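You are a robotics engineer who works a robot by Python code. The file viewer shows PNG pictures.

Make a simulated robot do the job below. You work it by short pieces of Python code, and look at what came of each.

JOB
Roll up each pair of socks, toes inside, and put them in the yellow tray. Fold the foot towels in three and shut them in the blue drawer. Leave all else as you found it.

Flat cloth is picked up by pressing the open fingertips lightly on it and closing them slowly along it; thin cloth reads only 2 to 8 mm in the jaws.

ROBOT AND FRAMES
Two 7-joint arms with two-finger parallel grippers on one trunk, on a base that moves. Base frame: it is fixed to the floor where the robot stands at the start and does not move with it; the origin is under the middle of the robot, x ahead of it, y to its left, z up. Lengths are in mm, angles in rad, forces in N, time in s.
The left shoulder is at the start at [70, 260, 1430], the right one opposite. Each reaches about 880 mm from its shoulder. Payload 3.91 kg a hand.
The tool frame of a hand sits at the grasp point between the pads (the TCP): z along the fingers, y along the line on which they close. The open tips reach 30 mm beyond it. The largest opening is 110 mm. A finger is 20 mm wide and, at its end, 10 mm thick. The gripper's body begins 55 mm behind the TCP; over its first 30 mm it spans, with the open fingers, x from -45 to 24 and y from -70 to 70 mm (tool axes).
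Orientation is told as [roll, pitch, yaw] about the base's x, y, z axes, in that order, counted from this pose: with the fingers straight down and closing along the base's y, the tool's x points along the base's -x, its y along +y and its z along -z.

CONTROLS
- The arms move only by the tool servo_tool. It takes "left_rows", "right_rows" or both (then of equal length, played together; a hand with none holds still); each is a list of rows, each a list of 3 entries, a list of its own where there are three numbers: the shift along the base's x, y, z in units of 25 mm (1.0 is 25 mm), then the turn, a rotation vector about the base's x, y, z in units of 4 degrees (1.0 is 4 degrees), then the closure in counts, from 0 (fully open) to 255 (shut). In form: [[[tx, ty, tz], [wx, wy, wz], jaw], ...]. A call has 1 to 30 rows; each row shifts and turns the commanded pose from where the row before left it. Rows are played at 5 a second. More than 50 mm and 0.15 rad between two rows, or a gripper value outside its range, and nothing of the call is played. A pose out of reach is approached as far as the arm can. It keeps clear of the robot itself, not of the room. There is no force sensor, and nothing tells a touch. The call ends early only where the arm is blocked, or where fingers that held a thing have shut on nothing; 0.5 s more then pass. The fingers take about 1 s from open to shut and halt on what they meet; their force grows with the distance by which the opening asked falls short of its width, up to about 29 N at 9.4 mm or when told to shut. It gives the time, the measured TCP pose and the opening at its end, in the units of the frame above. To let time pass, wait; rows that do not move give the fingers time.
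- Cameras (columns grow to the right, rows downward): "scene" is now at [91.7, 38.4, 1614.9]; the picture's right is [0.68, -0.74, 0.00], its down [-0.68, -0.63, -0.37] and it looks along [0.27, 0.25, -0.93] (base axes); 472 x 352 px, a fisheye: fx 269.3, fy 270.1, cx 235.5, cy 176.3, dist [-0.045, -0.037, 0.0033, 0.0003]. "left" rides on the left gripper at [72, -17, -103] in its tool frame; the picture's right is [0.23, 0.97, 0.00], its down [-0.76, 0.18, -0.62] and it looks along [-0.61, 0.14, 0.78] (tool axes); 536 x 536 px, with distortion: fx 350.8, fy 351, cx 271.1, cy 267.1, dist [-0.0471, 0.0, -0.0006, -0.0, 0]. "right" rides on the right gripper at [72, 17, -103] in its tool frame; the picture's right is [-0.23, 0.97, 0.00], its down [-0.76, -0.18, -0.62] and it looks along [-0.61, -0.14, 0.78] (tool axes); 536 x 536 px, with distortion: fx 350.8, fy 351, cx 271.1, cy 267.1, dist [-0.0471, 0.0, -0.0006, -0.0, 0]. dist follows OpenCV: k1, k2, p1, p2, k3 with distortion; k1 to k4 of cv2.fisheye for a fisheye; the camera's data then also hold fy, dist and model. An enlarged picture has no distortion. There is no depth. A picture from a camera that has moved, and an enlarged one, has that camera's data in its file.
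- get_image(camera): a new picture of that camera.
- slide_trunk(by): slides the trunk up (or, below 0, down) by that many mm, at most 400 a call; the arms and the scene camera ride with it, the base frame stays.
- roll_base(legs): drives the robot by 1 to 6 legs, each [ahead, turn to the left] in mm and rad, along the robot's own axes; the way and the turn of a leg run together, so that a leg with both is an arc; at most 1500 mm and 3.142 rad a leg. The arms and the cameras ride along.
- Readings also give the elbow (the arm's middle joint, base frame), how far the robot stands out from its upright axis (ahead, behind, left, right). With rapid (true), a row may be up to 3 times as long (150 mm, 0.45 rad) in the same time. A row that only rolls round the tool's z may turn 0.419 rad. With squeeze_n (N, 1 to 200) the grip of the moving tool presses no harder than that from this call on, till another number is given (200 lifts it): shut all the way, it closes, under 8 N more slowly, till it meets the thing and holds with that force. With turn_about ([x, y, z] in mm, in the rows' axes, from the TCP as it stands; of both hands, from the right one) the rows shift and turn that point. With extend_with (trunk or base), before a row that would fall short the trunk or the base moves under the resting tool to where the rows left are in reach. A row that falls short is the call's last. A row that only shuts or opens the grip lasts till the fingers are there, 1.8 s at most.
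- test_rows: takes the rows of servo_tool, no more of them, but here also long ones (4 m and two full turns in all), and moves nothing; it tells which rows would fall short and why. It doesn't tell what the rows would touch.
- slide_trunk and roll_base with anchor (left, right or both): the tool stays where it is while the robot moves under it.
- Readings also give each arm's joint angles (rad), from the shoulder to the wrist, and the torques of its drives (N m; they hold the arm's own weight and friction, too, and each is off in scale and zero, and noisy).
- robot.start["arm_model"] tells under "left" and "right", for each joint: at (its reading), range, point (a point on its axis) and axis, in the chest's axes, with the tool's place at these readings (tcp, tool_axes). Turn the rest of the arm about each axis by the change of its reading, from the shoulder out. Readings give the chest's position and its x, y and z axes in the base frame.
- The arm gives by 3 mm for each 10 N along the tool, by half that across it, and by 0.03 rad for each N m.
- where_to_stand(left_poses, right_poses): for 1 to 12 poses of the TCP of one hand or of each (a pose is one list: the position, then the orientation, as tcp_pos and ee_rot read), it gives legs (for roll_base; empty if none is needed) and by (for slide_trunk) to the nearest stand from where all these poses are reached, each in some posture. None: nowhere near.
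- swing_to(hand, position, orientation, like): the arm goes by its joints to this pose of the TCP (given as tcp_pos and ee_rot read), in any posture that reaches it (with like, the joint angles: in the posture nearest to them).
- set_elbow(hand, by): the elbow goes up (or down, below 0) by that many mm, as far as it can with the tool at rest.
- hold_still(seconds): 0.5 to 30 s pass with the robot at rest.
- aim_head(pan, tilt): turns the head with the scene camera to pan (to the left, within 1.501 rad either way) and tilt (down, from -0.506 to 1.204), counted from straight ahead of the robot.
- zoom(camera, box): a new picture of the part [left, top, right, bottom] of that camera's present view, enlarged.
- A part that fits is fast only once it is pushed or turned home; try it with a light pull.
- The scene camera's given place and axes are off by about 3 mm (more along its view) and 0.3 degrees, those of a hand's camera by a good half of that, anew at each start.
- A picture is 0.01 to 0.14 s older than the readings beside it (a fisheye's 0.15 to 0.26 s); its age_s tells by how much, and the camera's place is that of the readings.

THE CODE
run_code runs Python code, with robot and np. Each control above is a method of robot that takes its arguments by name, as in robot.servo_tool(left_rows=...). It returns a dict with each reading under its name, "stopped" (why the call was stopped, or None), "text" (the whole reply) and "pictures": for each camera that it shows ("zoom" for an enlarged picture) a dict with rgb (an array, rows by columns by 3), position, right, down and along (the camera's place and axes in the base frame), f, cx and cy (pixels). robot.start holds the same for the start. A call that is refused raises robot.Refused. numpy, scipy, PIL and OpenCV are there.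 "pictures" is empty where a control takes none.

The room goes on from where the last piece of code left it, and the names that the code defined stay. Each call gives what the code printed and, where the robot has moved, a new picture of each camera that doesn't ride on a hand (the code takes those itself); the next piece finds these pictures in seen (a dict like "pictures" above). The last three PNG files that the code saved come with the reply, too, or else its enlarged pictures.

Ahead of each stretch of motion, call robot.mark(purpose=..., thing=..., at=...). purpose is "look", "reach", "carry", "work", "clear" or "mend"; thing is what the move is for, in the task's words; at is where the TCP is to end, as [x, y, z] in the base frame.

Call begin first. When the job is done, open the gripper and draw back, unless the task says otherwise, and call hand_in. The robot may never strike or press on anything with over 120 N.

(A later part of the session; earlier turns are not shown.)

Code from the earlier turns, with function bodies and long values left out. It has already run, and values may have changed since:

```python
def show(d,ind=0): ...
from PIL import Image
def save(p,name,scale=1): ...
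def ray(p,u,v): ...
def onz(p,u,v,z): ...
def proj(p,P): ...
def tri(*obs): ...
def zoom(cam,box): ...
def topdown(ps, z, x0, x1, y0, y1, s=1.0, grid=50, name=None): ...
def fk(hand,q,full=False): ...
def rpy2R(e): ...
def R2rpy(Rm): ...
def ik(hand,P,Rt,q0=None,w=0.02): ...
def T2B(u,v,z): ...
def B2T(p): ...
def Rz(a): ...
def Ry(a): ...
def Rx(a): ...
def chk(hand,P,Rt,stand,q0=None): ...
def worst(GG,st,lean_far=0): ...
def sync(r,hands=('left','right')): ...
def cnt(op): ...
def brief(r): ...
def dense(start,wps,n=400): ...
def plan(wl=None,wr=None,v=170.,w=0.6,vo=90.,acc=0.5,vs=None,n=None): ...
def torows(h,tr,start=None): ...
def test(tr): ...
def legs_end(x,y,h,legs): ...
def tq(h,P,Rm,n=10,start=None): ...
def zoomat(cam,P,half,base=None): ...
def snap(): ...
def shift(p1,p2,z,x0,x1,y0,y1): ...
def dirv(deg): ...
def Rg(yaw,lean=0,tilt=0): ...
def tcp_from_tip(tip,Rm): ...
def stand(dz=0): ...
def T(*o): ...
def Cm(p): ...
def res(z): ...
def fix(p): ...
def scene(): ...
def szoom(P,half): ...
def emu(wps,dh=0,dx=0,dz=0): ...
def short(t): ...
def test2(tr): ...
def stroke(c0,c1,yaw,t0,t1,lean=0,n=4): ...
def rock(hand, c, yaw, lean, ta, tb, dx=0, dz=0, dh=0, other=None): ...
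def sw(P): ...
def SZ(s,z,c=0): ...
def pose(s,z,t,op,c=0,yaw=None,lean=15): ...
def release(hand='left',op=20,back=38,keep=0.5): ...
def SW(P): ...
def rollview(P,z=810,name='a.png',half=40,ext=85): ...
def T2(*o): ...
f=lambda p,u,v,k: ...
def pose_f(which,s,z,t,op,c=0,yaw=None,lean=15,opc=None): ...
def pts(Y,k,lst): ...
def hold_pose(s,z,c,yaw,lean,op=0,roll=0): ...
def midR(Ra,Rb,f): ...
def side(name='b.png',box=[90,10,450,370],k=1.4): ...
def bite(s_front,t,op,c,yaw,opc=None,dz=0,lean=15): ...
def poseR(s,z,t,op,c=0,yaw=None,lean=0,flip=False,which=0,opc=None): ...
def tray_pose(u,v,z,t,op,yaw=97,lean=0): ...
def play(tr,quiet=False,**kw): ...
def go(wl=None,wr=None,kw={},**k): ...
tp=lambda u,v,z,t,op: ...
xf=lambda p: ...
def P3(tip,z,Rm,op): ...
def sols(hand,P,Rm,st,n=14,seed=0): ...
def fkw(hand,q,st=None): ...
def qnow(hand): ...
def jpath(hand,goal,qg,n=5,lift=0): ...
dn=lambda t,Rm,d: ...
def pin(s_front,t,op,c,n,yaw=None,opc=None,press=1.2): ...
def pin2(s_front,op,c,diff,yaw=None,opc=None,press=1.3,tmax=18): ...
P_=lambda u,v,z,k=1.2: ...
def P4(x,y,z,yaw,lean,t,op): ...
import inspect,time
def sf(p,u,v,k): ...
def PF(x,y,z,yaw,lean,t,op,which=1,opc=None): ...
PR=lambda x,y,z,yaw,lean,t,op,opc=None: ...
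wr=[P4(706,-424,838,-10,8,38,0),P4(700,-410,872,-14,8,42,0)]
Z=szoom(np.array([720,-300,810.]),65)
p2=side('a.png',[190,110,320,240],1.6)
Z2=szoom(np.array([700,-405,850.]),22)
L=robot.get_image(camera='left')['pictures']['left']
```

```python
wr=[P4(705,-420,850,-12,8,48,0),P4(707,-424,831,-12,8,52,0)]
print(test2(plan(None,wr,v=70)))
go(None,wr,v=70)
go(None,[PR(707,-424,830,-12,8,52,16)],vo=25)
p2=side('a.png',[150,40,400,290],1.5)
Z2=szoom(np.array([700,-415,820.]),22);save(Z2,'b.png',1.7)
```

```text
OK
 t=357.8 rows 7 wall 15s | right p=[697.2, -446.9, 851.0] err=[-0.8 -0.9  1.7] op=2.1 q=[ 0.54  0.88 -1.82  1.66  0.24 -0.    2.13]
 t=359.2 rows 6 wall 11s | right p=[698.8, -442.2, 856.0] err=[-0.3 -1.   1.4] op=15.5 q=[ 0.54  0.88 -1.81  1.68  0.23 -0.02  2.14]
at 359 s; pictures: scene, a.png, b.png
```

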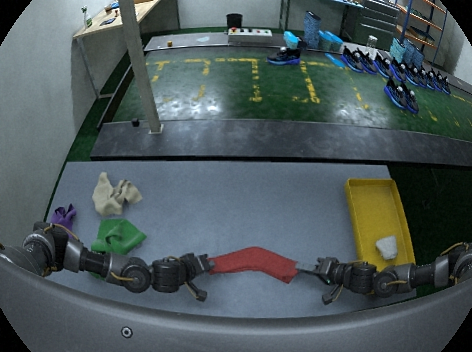

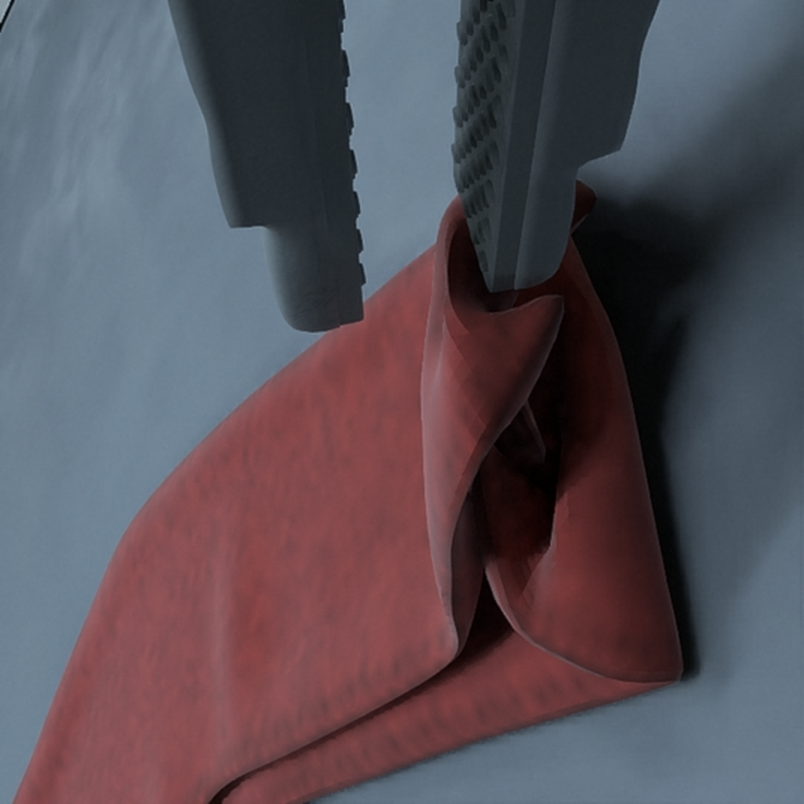

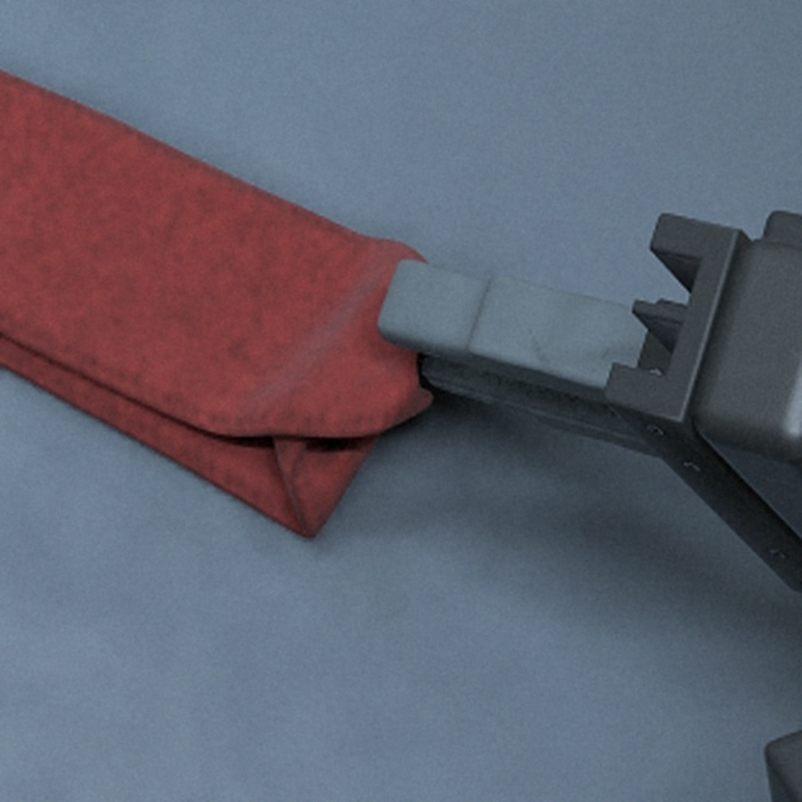

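```python
p2=side('a.png',[190,100,330,240],1.6)
Z=szoom(np.array([720,-300,810.]),65);topdown([Z],804,620,820,-480,-120,2.4,20,'c.png');
for nm,a,b in[('near horn',(432,396),(562,298)),]:
    pass
```

```text
at 359 s; pictures: a.png, c.png
```

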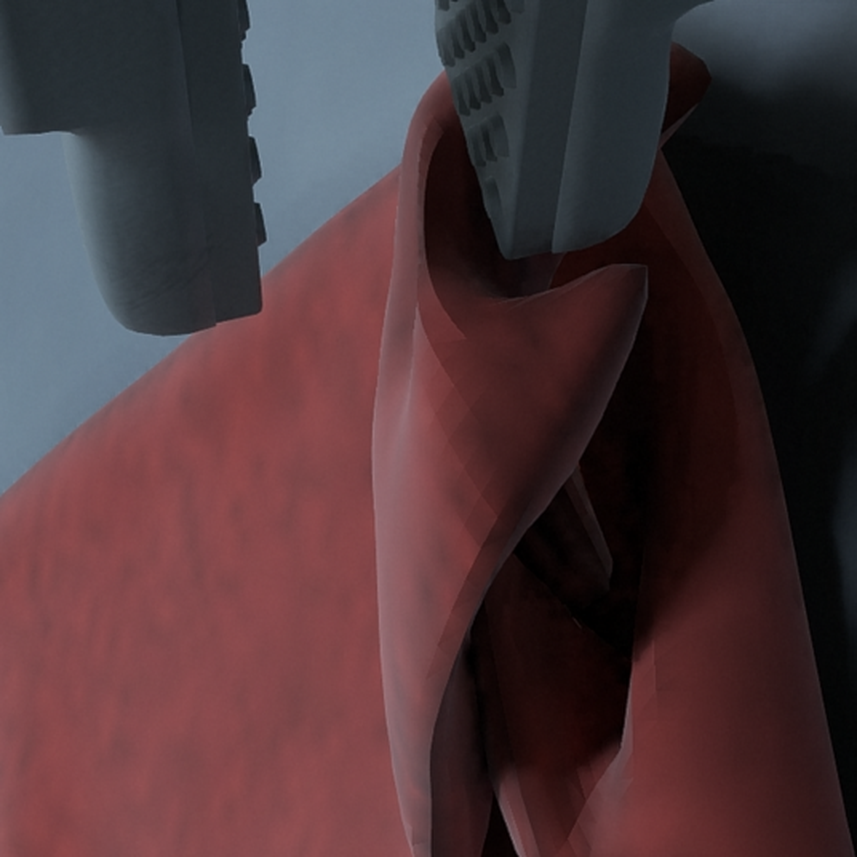

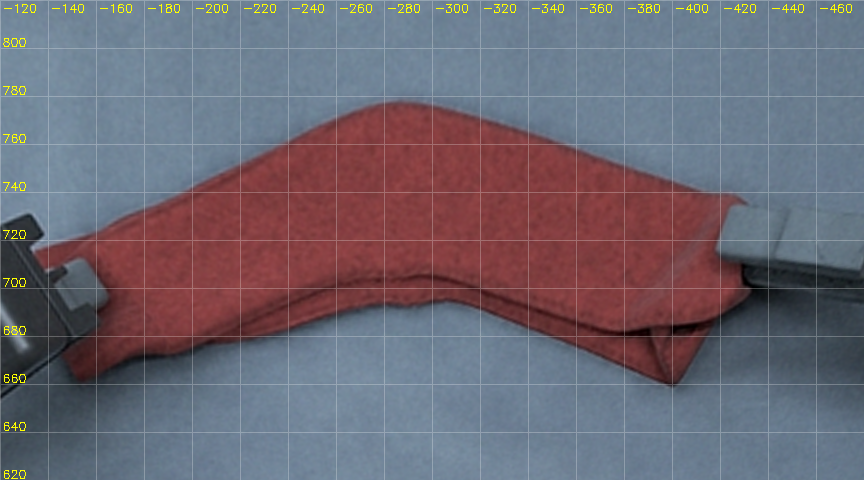

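```python
wl=[P4(712,-125,808.7,20,15,-35,0),P4(728,-82,808.7,12,15,-35,0),P4(742,-35,808.7,5,15,-35,0)]
print(test2(plan(wl,None,v=80)))
robot.mark(purpose='work',thing='red pair of socks',at=[float(x) for x in wl[-1][0]])
go(wl,None,v=80)
Z=szoom(np.array([700,-180,810.]),65);topdown([Z],804,580,820,-360,0,2.4,20,'c.png');
p=side('a.png',[130,0,430,300],1.5)
```

```text
OK
 t=361.7 rows 11 wall 30s | left p=[732.1, -20.1, 835.4] err=[-0.7 -1.   3. ] op=0.0 q=[ 0.81  0.78 -1.92  1.56 -0.05 -0.12  2.1 ]
at 362 s; pictures: scene, c.png, a.png
```

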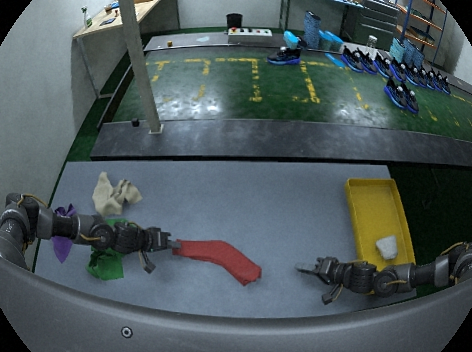

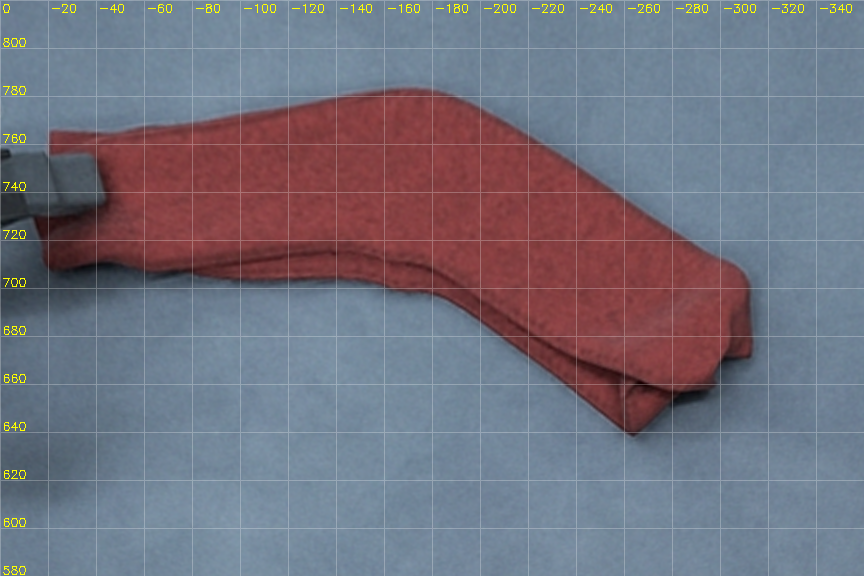

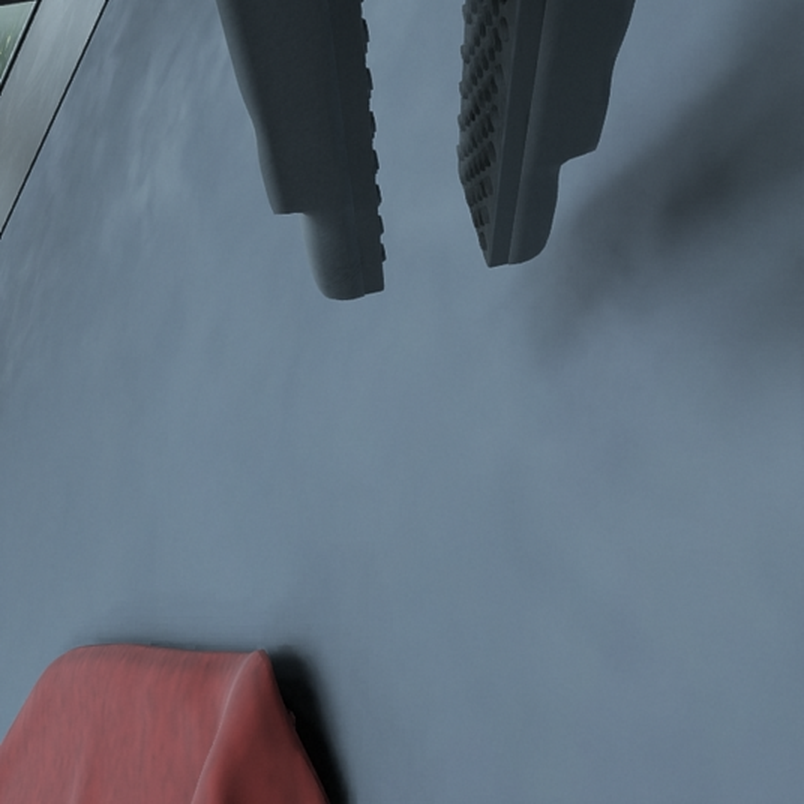

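```python
YW=-35;O=np.array([665,-306,0.]);w=dirv(YW);g=dirv(YW+90)
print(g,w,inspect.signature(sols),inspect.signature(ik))
Hw=hold_pose(78,866,85,117,45)
res=chk('right',Hw[0],Hw[1],stand(0),np.array([0.255,0.295,-0.621,1.515,-1.194,-0.429,0.182]));print(res)
Z2=szoom(np.array([690,-270,810.]),24);save(Z2,'a.png',1.7)
```

```text
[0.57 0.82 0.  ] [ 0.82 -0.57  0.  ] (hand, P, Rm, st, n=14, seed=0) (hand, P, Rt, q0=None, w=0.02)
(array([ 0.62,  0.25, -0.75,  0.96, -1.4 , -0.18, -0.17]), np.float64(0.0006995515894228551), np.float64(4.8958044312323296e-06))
at 362 s; pictures: a.png
```

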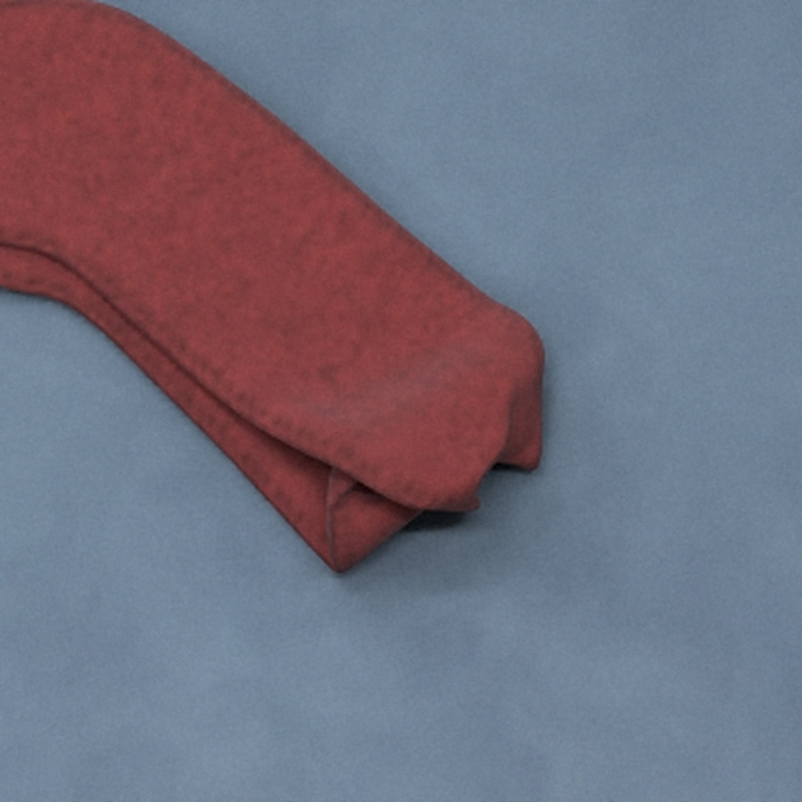

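```python
def up(Pq,dz,op=None): return (Pq[0]+[0,0,dz],Pq[1],Pq[2] if op is None else op)
G1=pin2(45,54,-5,7)
wl=[P4(742,-35,835,5,15,-33,5),P4(725,-110,868,-6,17,-26,20),P4(700,-200,872,-20,17,-14,38),P4(682,-265,856,-31,15,-2,50),up(G1,24)]
wr=jpath('right',Hw,res[0],5,45)
for x in wr: print(np.round(x[0]),np.round(x[0]+30*x[1][:,2]),np.round(x[1][:,2],2))
print(test2(plan(wl,wr,v=170,w=0.9)))
```

```text
[ 752. -409.  860.] [ 759. -389.  839.] [ 0.23  0.69 -0.69]
[ 795. -384.  870.] [ 799. -365.  847.] [ 0.16  0.64 -0.76]
[ 817. -362.  877.] [ 819. -344.  853.] [ 0.04  0.6  -0.8 ]
[ 815. -337.  880.] [ 811. -319.  856.] [-0.12  0.6  -0.79]
[ 789. -310.  887.] [ 779. -291.  866.] [-0.32  0.63 -0.71]
OK
at 362 s; pictures: scene
```

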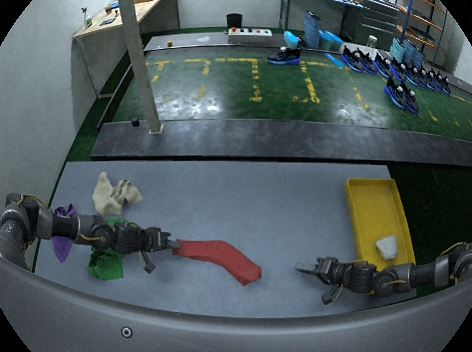

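```python
robot.mark(purpose='reach',thing='toes of the red socks',at=[float(x) for x in G1[0]])
go(wl,wr,v=170,w=0.9)
def sideL(name='b.png',box=[90,10,450,370],k=1.5):
    p=zoom('left',box);im=Image.fromarray(p['rgb'][::-1,::-1]);im.resize((int(im.width*k),int(im.height*k)),Image.LANCZOS).save(name);return p
pl=sideL('a.png',[110,20,410,320])
pr=robot.get_image(camera='right')['pictures']['right'];Image.fromarray(pr['rgb'][::-1,::-1]).resize((800,800),Image.LANCZOS).save('b.png')
```

```text
t=366.0 rows 19 wall 20s | left p=[662.6, -286.2, 858.6] err=[-0.5  0.2  0.4] op=53.5 q=[ 0.95 -0.14 -2.06  1.52 -1.06 -0.87  2.49] | right p=[789.5, -310.7, 888.2] err=[ 0.5 -0.9  1. ] op=0.0 q=[ 1.17  0.34 -2.24  1.27 -0.22  0.49  0.7 ]
at 366 s; pictures: scene, a.png, b.png
```

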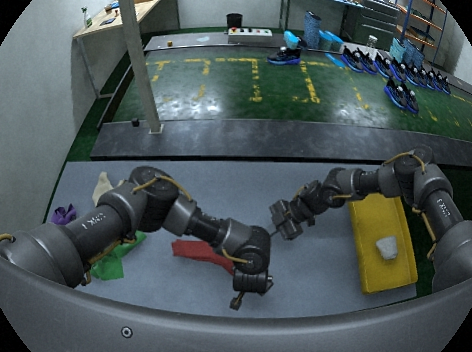

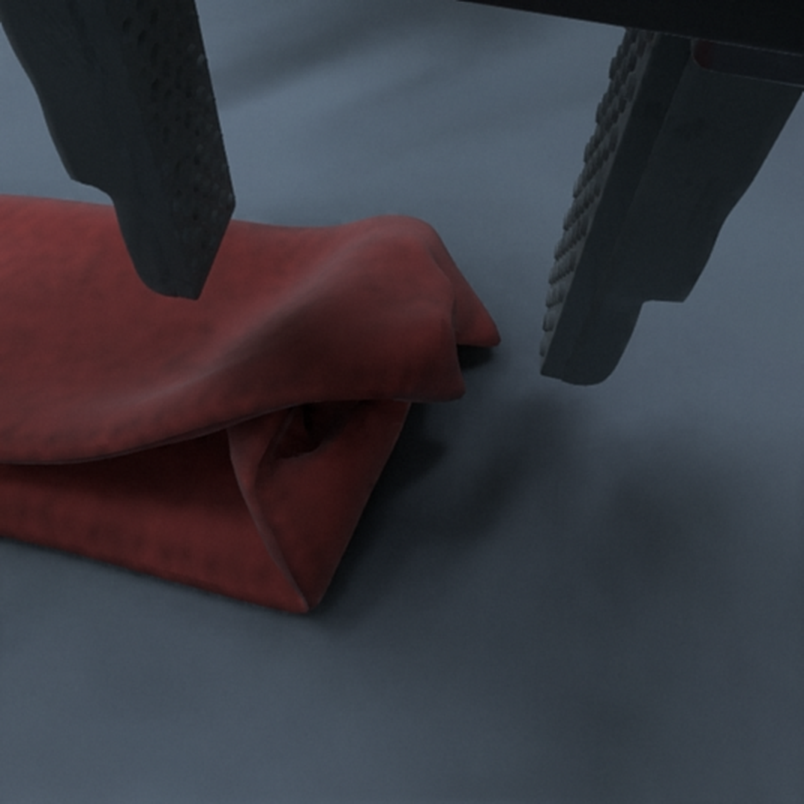

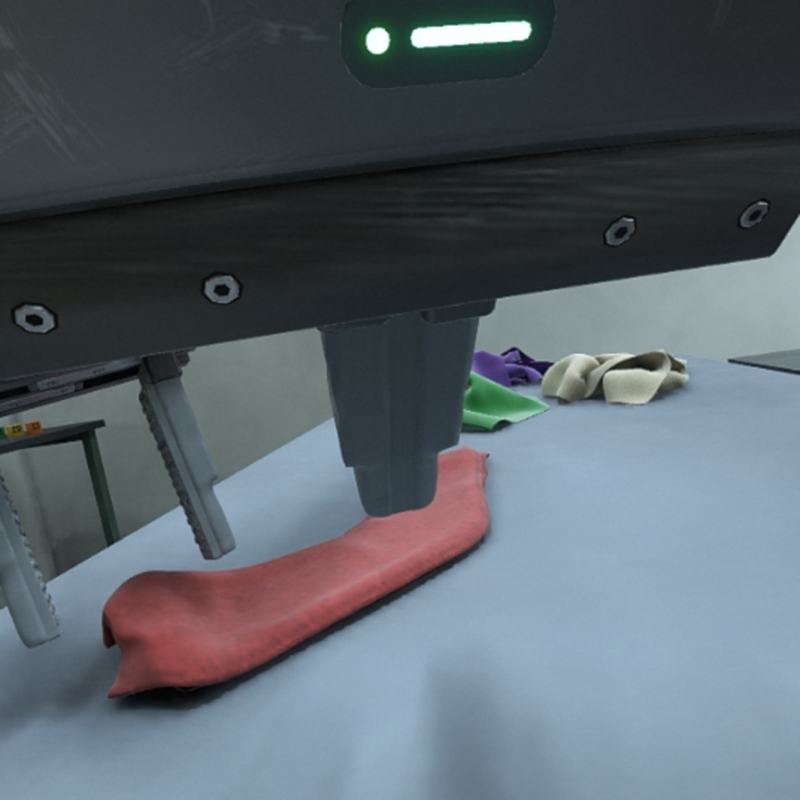

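```python
c0=-6
robot.mark(purpose='work',thing='red pair of socks',at=[float(x) for x in G1[0]])
wl=[up(pin2(45,54,c0,6),8),pin2(45,54,c0,6),pin2(45,40,c0,6),pin2(45,28,c0,5.5),pin2(45,18,c0,5),pin2(45,11,c0,4.6),pin2(45,6,c0,4.6,opc=0)]
go(wl,None,vs=[60,25,40,40,40,40,40],vo=30)
pl=sideL('a.png',[130,40,390,300])
pr=robot.get_image(camera='right')['pictures']['right'];Image.fromarray(pr['rgb'][::-1,::-1]).resize((800,800),Image.LANCZOS).save('b.png')
```

```text
t=369.4 rows 15 wall 34s | left p=[671.3, -270.6, 834.2] err=[-1.5  0.3  1.6] op=8.0 q=[ 0.84 -0.19 -2.04  1.34 -1.21 -1.03  2.47]
at 369 s; pictures: scene, a.png, b.png
```

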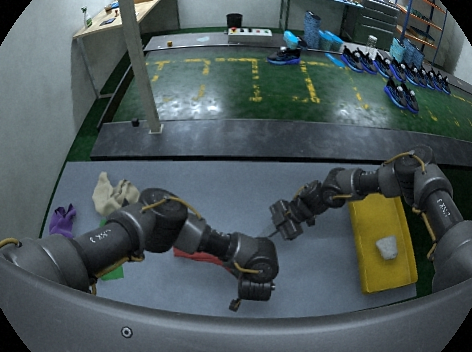

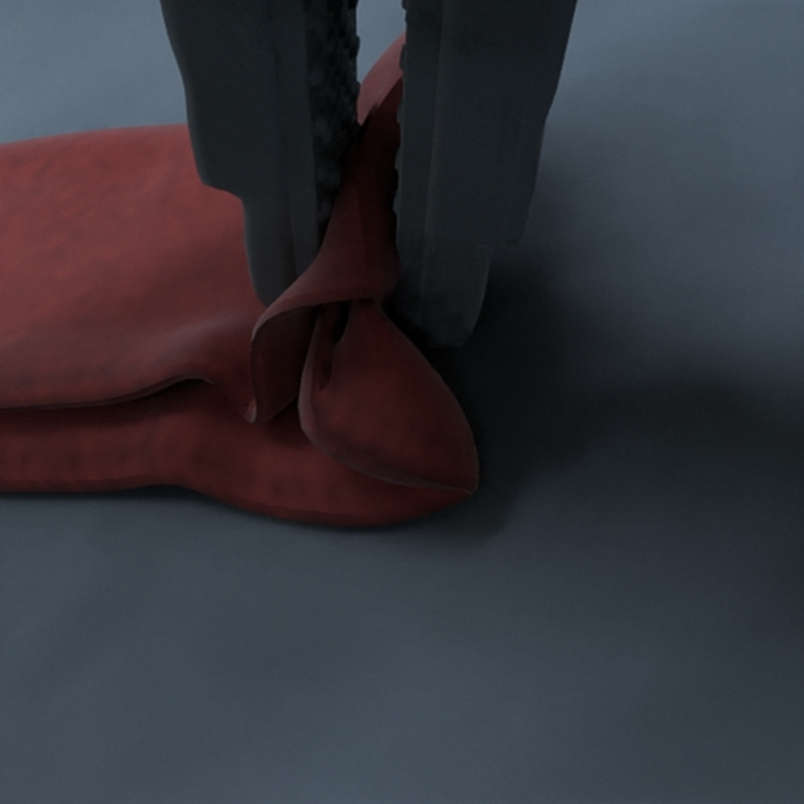

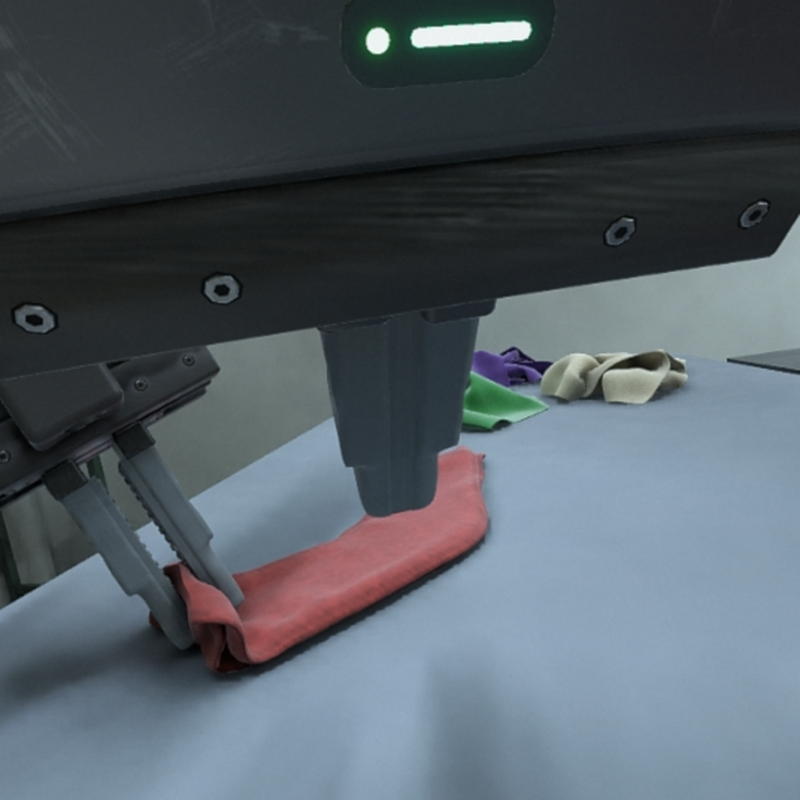

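```python
wl=[pose(46,822,6,0,c0),pose(60,835,-14,0,c0),pose(79,835,-34,0,c0+1),pose(95,821,-46,0,c0+2)]
wr=[Hw,hold_pose(78,862,80,117,45),hold_pose(78,856,72,117,45),hold_pose(78,848,62,117,45)]
print(test2(plan(wl,wr,v=70,w=0.7)))
go(wl,wr,v=70,w=0.7)
def views(bl=[130,40,390,300],br=None,k=1.5):
    pl=sideL('a.png',bl,k)
    if br is None:
        pr=robot.get_image(camera='right')['pictures']['right'];Image.fromarray(pr['rgb'][::-1,::-1]).resize((800,800),Image.LANCZOS).save('b.png')
    else: pr=side('b.png',br,k)
    return pl,pr
pl,pr=views([120,20,420,320],[150,20,450,320])
```

```text
OK
 t=372.0 rows 11 wall 36s | left p=[721.1, -203.8, 842.0] err=[-0.7  0.6  0.9] op=7.3 q=[ 0.88  0.35 -1.88  1.25 -0.45  0.31  1.79] | right p=[770.4, -297.8, 870.6] err=[ 0.2 -1.2  1.4] op=0.0 q=[ 1.09  0.33 -2.16  1.26 -0.29  0.44  0.64]
at 372 s; pictures: scene, a.png, b.png
```

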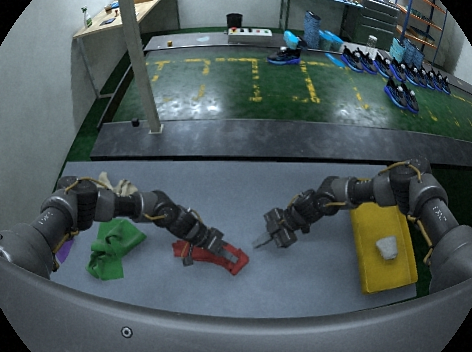

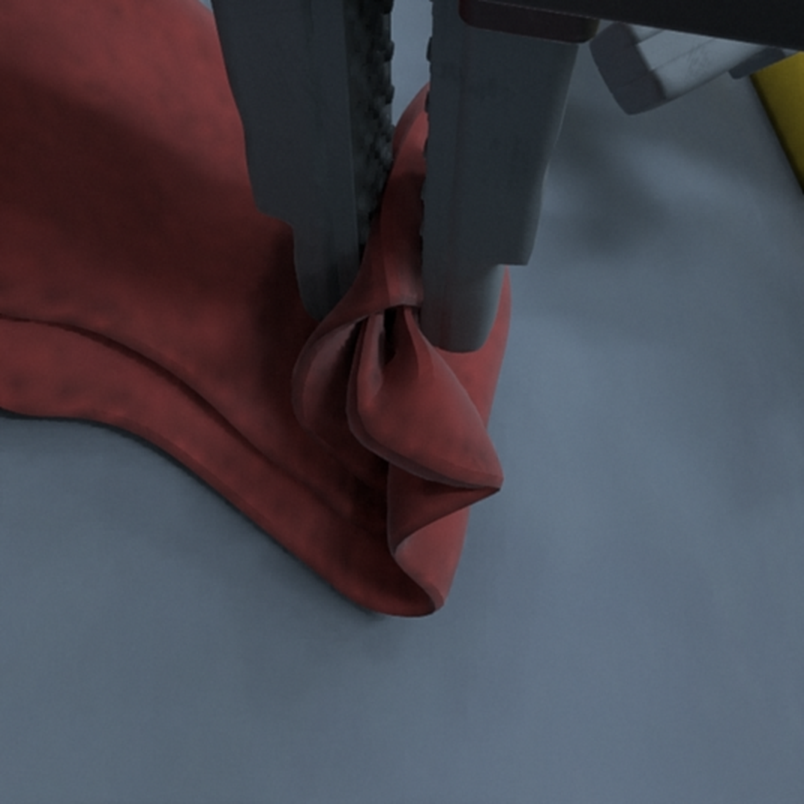

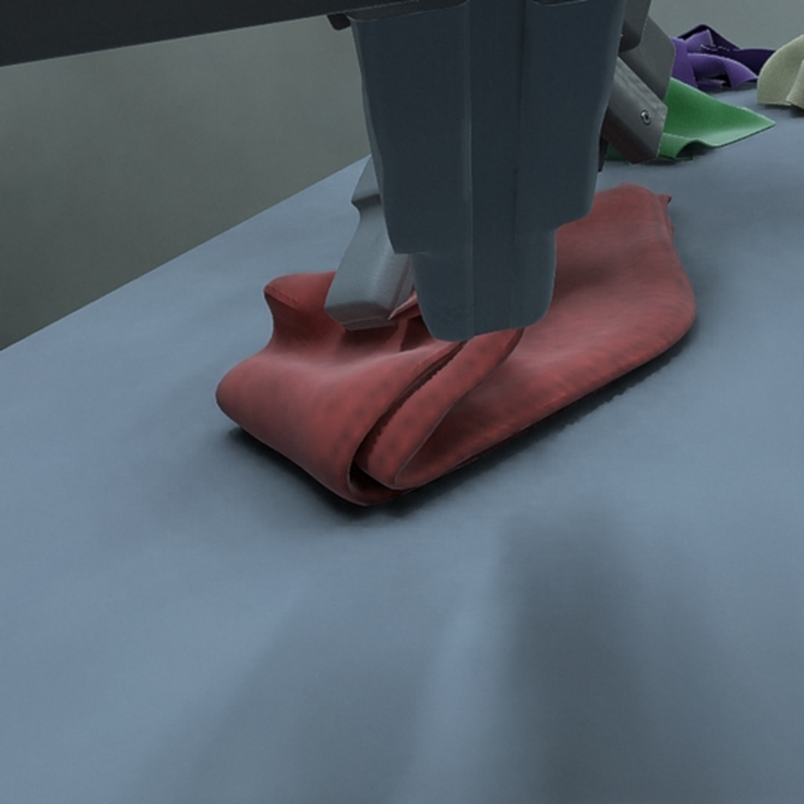

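```python
def ptsF(p,k,lst):
    for nm,uv,z in lst: print(nm,SW(onz(*sf(p,uv[0],uv[1],k),z)),end='; ')
    print()
ptsF(pr,1.5,[('far fold bottom',(365,503),801),('far fold rear',(350,470),808),('near fold',(218,398),810),('upper far fold',(398,488),805)])
ptsF(pl,1.5,[('near fold',(420,615),802),('near fold rear',(443,598),808),('far fold',(510,290),810)])
Z2=szoom(np.array([700,-245,810.]),24);save(Z2,'a.png',1.7)
pts(Z2,1.7,[])
```

```text
far fold bottom [ 69.1  20.8 801. ]; far fold rear [ 68.1  18.7 808. ]; near fold [ 64.7 -44.6 810. ]; upper far fold [ 73.   28.6 805. ]; 
near fold [ 57.  -35.9 802. ]; near fold rear [ 58.6 -35.  808. ]; far fold [ 56.8  35.7 810. ];
at 372 s; pictures: a.png
```

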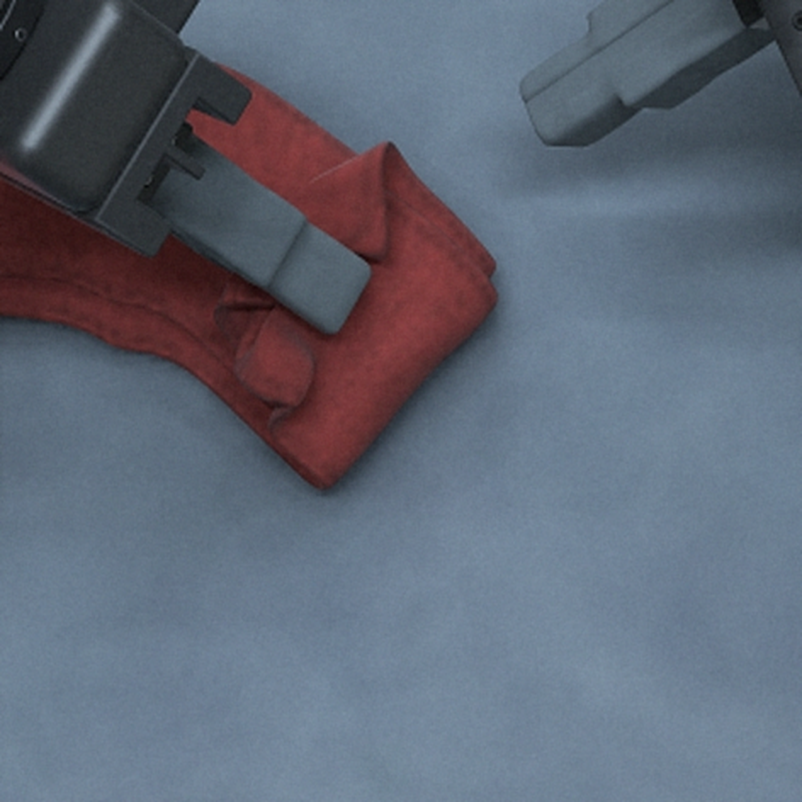

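```python
pts(Z2,1.7,[('near fold',(325,490),807),('far fold lower',(497,295),807),('far fold upper',(494,268),807),('flap far corner',(390,143),830),('finger tip',(355,300),828),('holder',(555,120),848)])
```

```text
near fold [ 63.7 -40.8 807. ]; far fold lower [ 63.7  29.  807. ]; far fold upper [ 69.2  34.1 807. ]; flap far corner [108.7  34.6 830. ]; finger tip [ 87.3  -3.3 828. ]; holder [ 76.   64.5 848. ];
at 372 s; pictures: none, as the robot has not moved
```

```python
wr=[hold_pose(81,832,30,117,45),hold_pose(82,824,20,117,45),hold_pose(82,816,19,117,45)]
go(None,wr,vs=[80,50,30])
wl=release('left',18,34)
go(wl,None,v=70,vo=40)
pl,pr=views([120,20,420,320],[150,20,450,320])
Z2=szoom(np.array([700,-245,810.]),24);save(Z2,'c.png',1.7)
```

```text
t=374.0 rows 8 wall 25s | right p=[737.3, -269.2, 838.3] err=[ 0.1 -0.6  1.1] op=0.0 q=[ 1.    0.26 -2.15  1.21 -0.26  0.38  0.62]
 t=380.9 rows 8 wall 98s | left p=[724.8, -182.5, 869.0] err=[-1.2  0.5  1.2] op=18.5 q=[ 0.92  0.43 -1.86  1.36 -0.48  0.29  1.8 ]
at 381 s; pictures: scene, a.png, b.png, c.png
```

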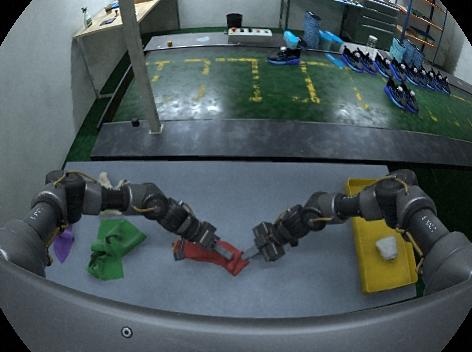

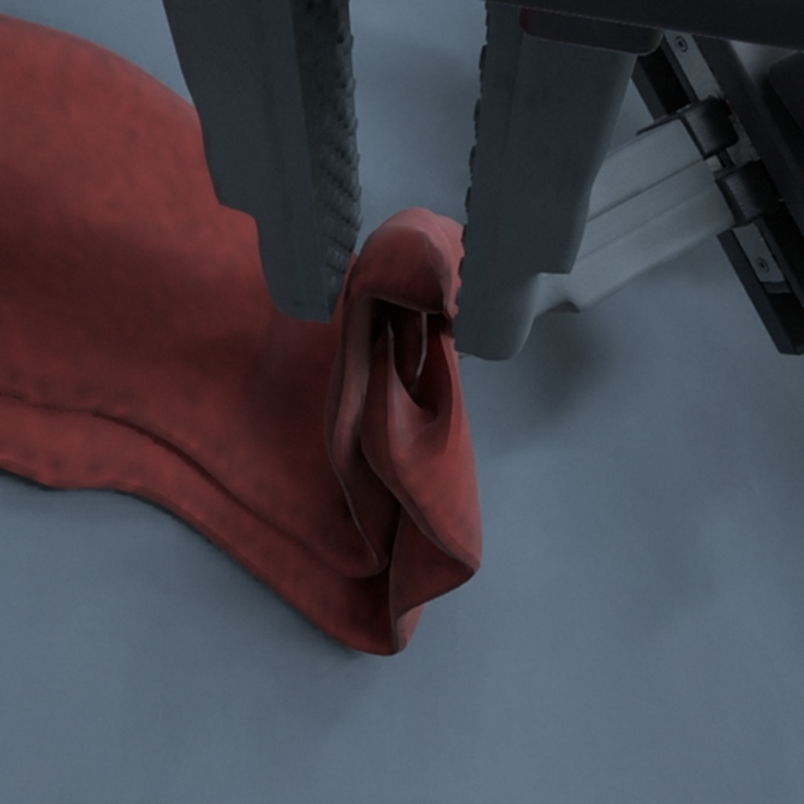

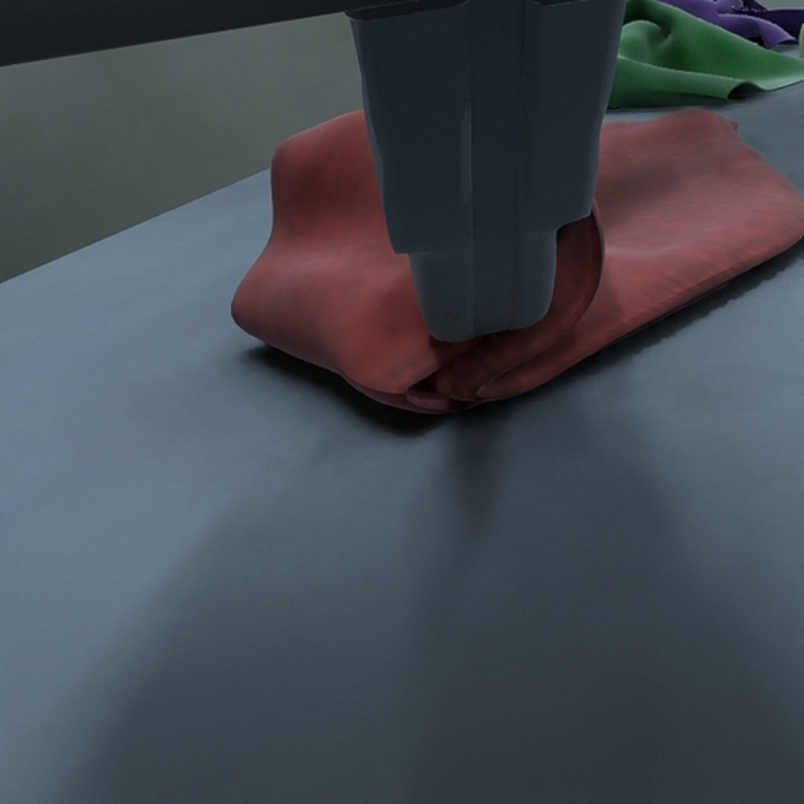

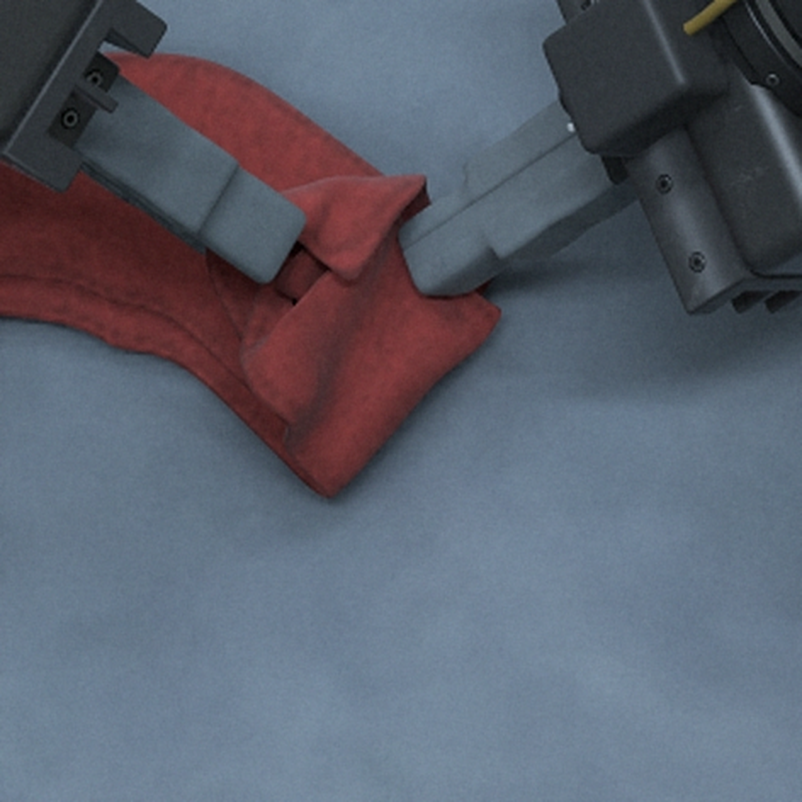

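```python
c0=-8;G2=pin2(90,38,c0,8.5)
wl=[pose(112,860,-30,24,c0),pose(92,860,-8,34,c0),up(G2,34),up(G2,10),G2]
print(test2(plan(wl,None,vs=[110,110,100,70,25],w=0.8)))
go(wl,None,vs=[110,110,100,70,25],w=0.8)
pl,pr=views([120,20,420,320],[150,20,450,320])
```

```text
OK
 t=383.9 rows 14 wall 29s | left p=[688.9, -241.9, 836.8] err=[-1.1  1.   1.9] op=37.4 q=[ 0.95 -0.05 -2.09  1.49 -0.97 -0.9   2.36]
at 384 s; pictures: scene, a.png, b.png
```

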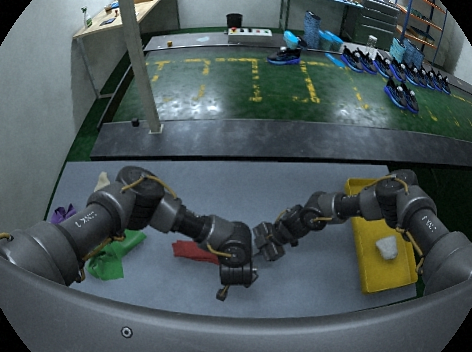

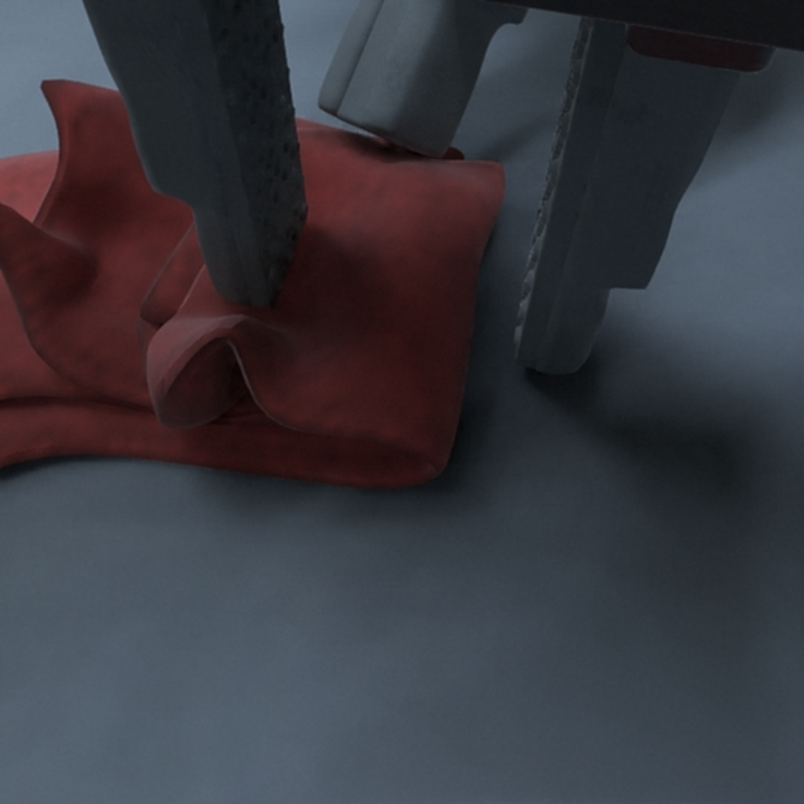

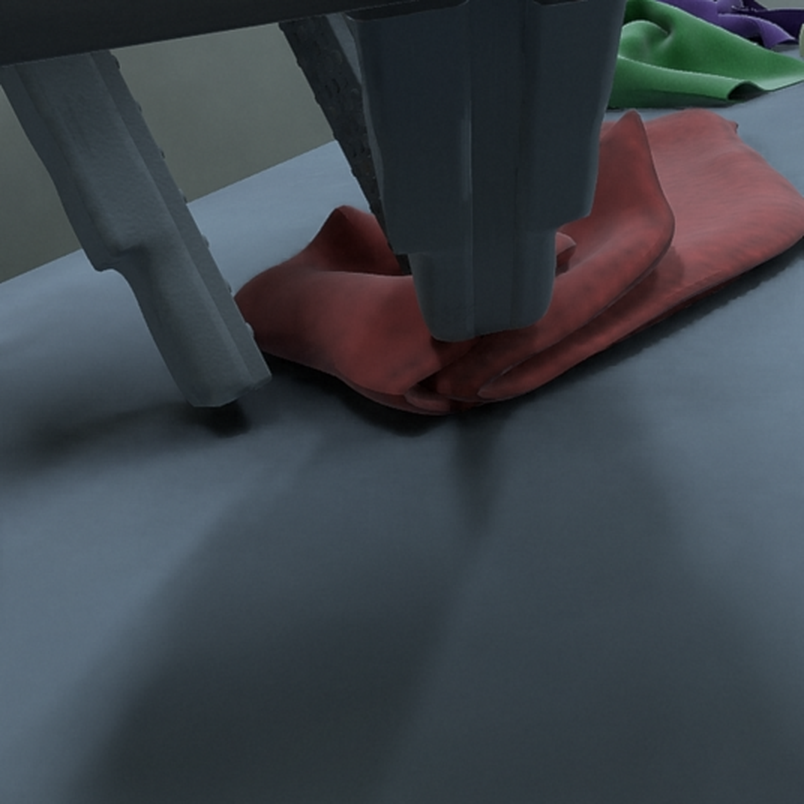

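```python
wl=[pin2(90,30,c0,8.3,tmax=24),pin2(90,20,c0,8.3,tmax=24),pin2(90,13,c0,8.3,tmax=24),pin2(90,10,c0,8.3,tmax=24,opc=0)]
wr=[hold_pose(84,830,32,117,45),hold_pose(95,848,55,117,45),hold_pose(110,860,75,117,45),hold_pose(120,866,85,117,45)]
print(test2(plan(wl,wr,v=70,vo=30)))
go(wl,wr,v=70,vo=30)
pl,pr=views([120,20,420,320],[150,20,450,320])
```

```text
OK
 t=386.3 rows 11 wall 35s | left p=[693.4, -236.3, 835.0] err=[-0.9  0.3  1.5] op=6.5 q=[ 0.86 -0.18 -2.07  1.32 -1.29 -1.06  2.52] | right p=[812.8, -276.7, 888.7] err=[-0.3 -1.3  1.5] op=0.0 q=[ 1.13  0.26 -2.12  1.12 -0.35  0.54  0.65]
at 386 s; pictures: scene, a.png, b.png
```

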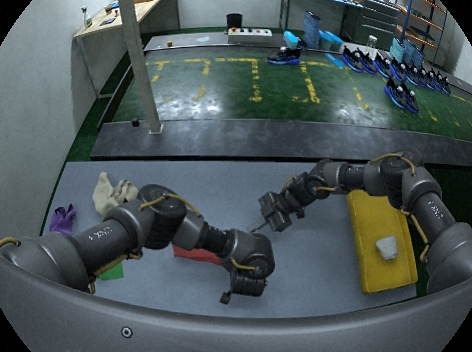

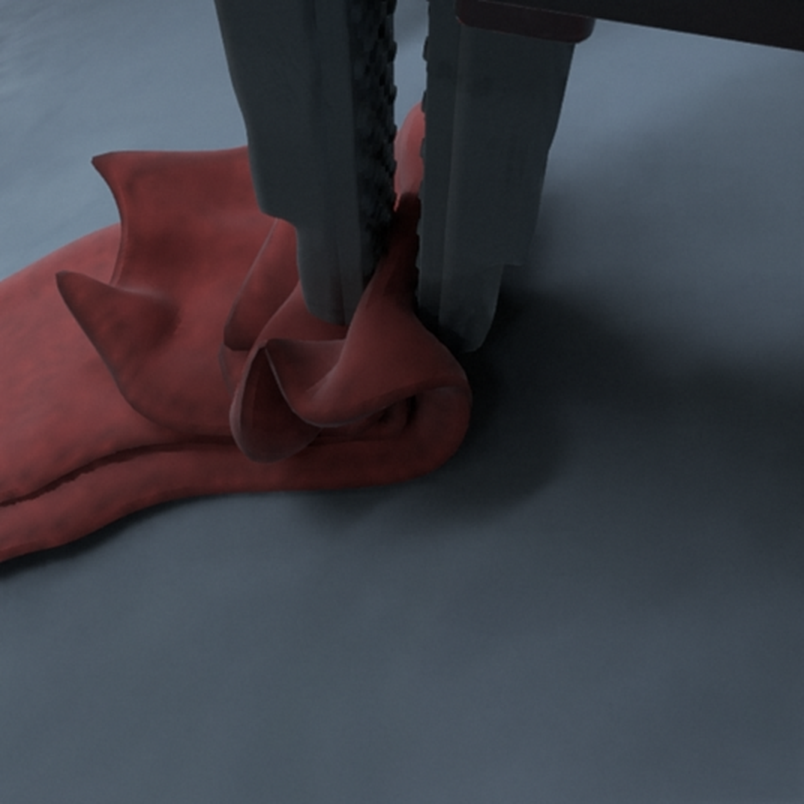

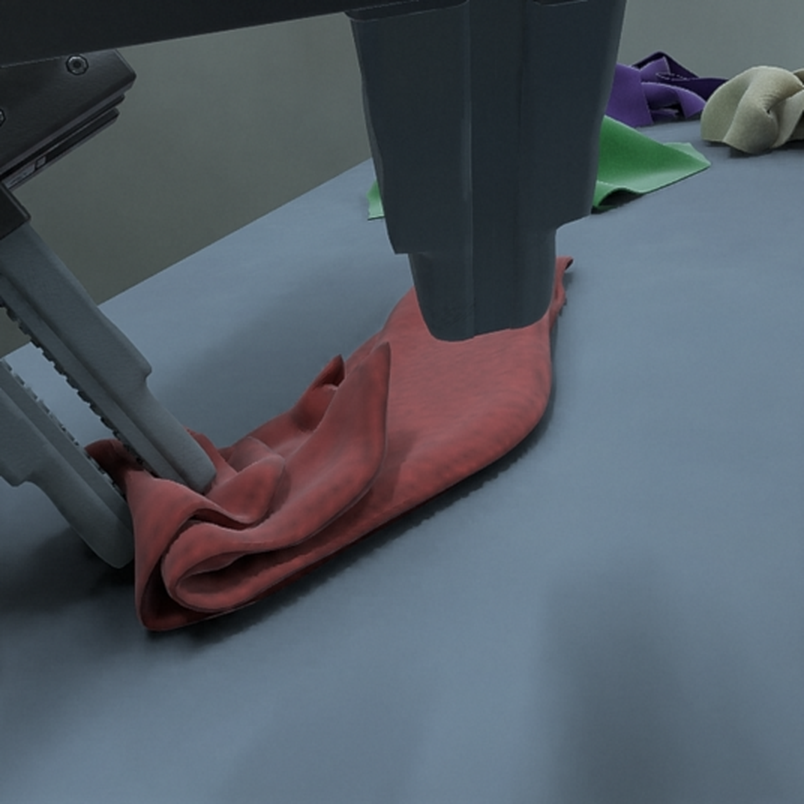

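```python
wl=[pose(90,826,8,0,c0),pose(105,842,-20,0,c0),pose(123,842,-42,0,c0),pose(153,823,-45,0,c0)]
wr=[hold_pose(125,866,85,117,45),hold_pose(130,866,85,117,45),hold_pose(138,860,78,117,45),hold_pose(145,850,66,117,45)]
print(test2(plan(wl,wr,v=70,w=0.7)))
go(wl,wr,v=70,w=0.7)
pl,pr=views([120,20,420,320],[150,20,450,320])
Z2=szoom(np.array([730,-200,810.]),24);save(Z2,'c.png',1.7)
```

```text
OK
 t=389.5 rows 14 wall 43s | left p=[750.7, -154.7, 844.5] err=[-0.9  0.1  1. ] op=6.3 q=[ 0.93  0.4  -1.91  1.18 -0.47  0.42  1.75] | right p=[811.9, -244.9, 872.8] err=[ 0.  -0.9  1.6] op=0.0 q=[ 1.08  0.17 -2.11  1.   -0.35  0.56  0.65]
at 390 s; pictures: scene, a.png, b.png, c.png
```

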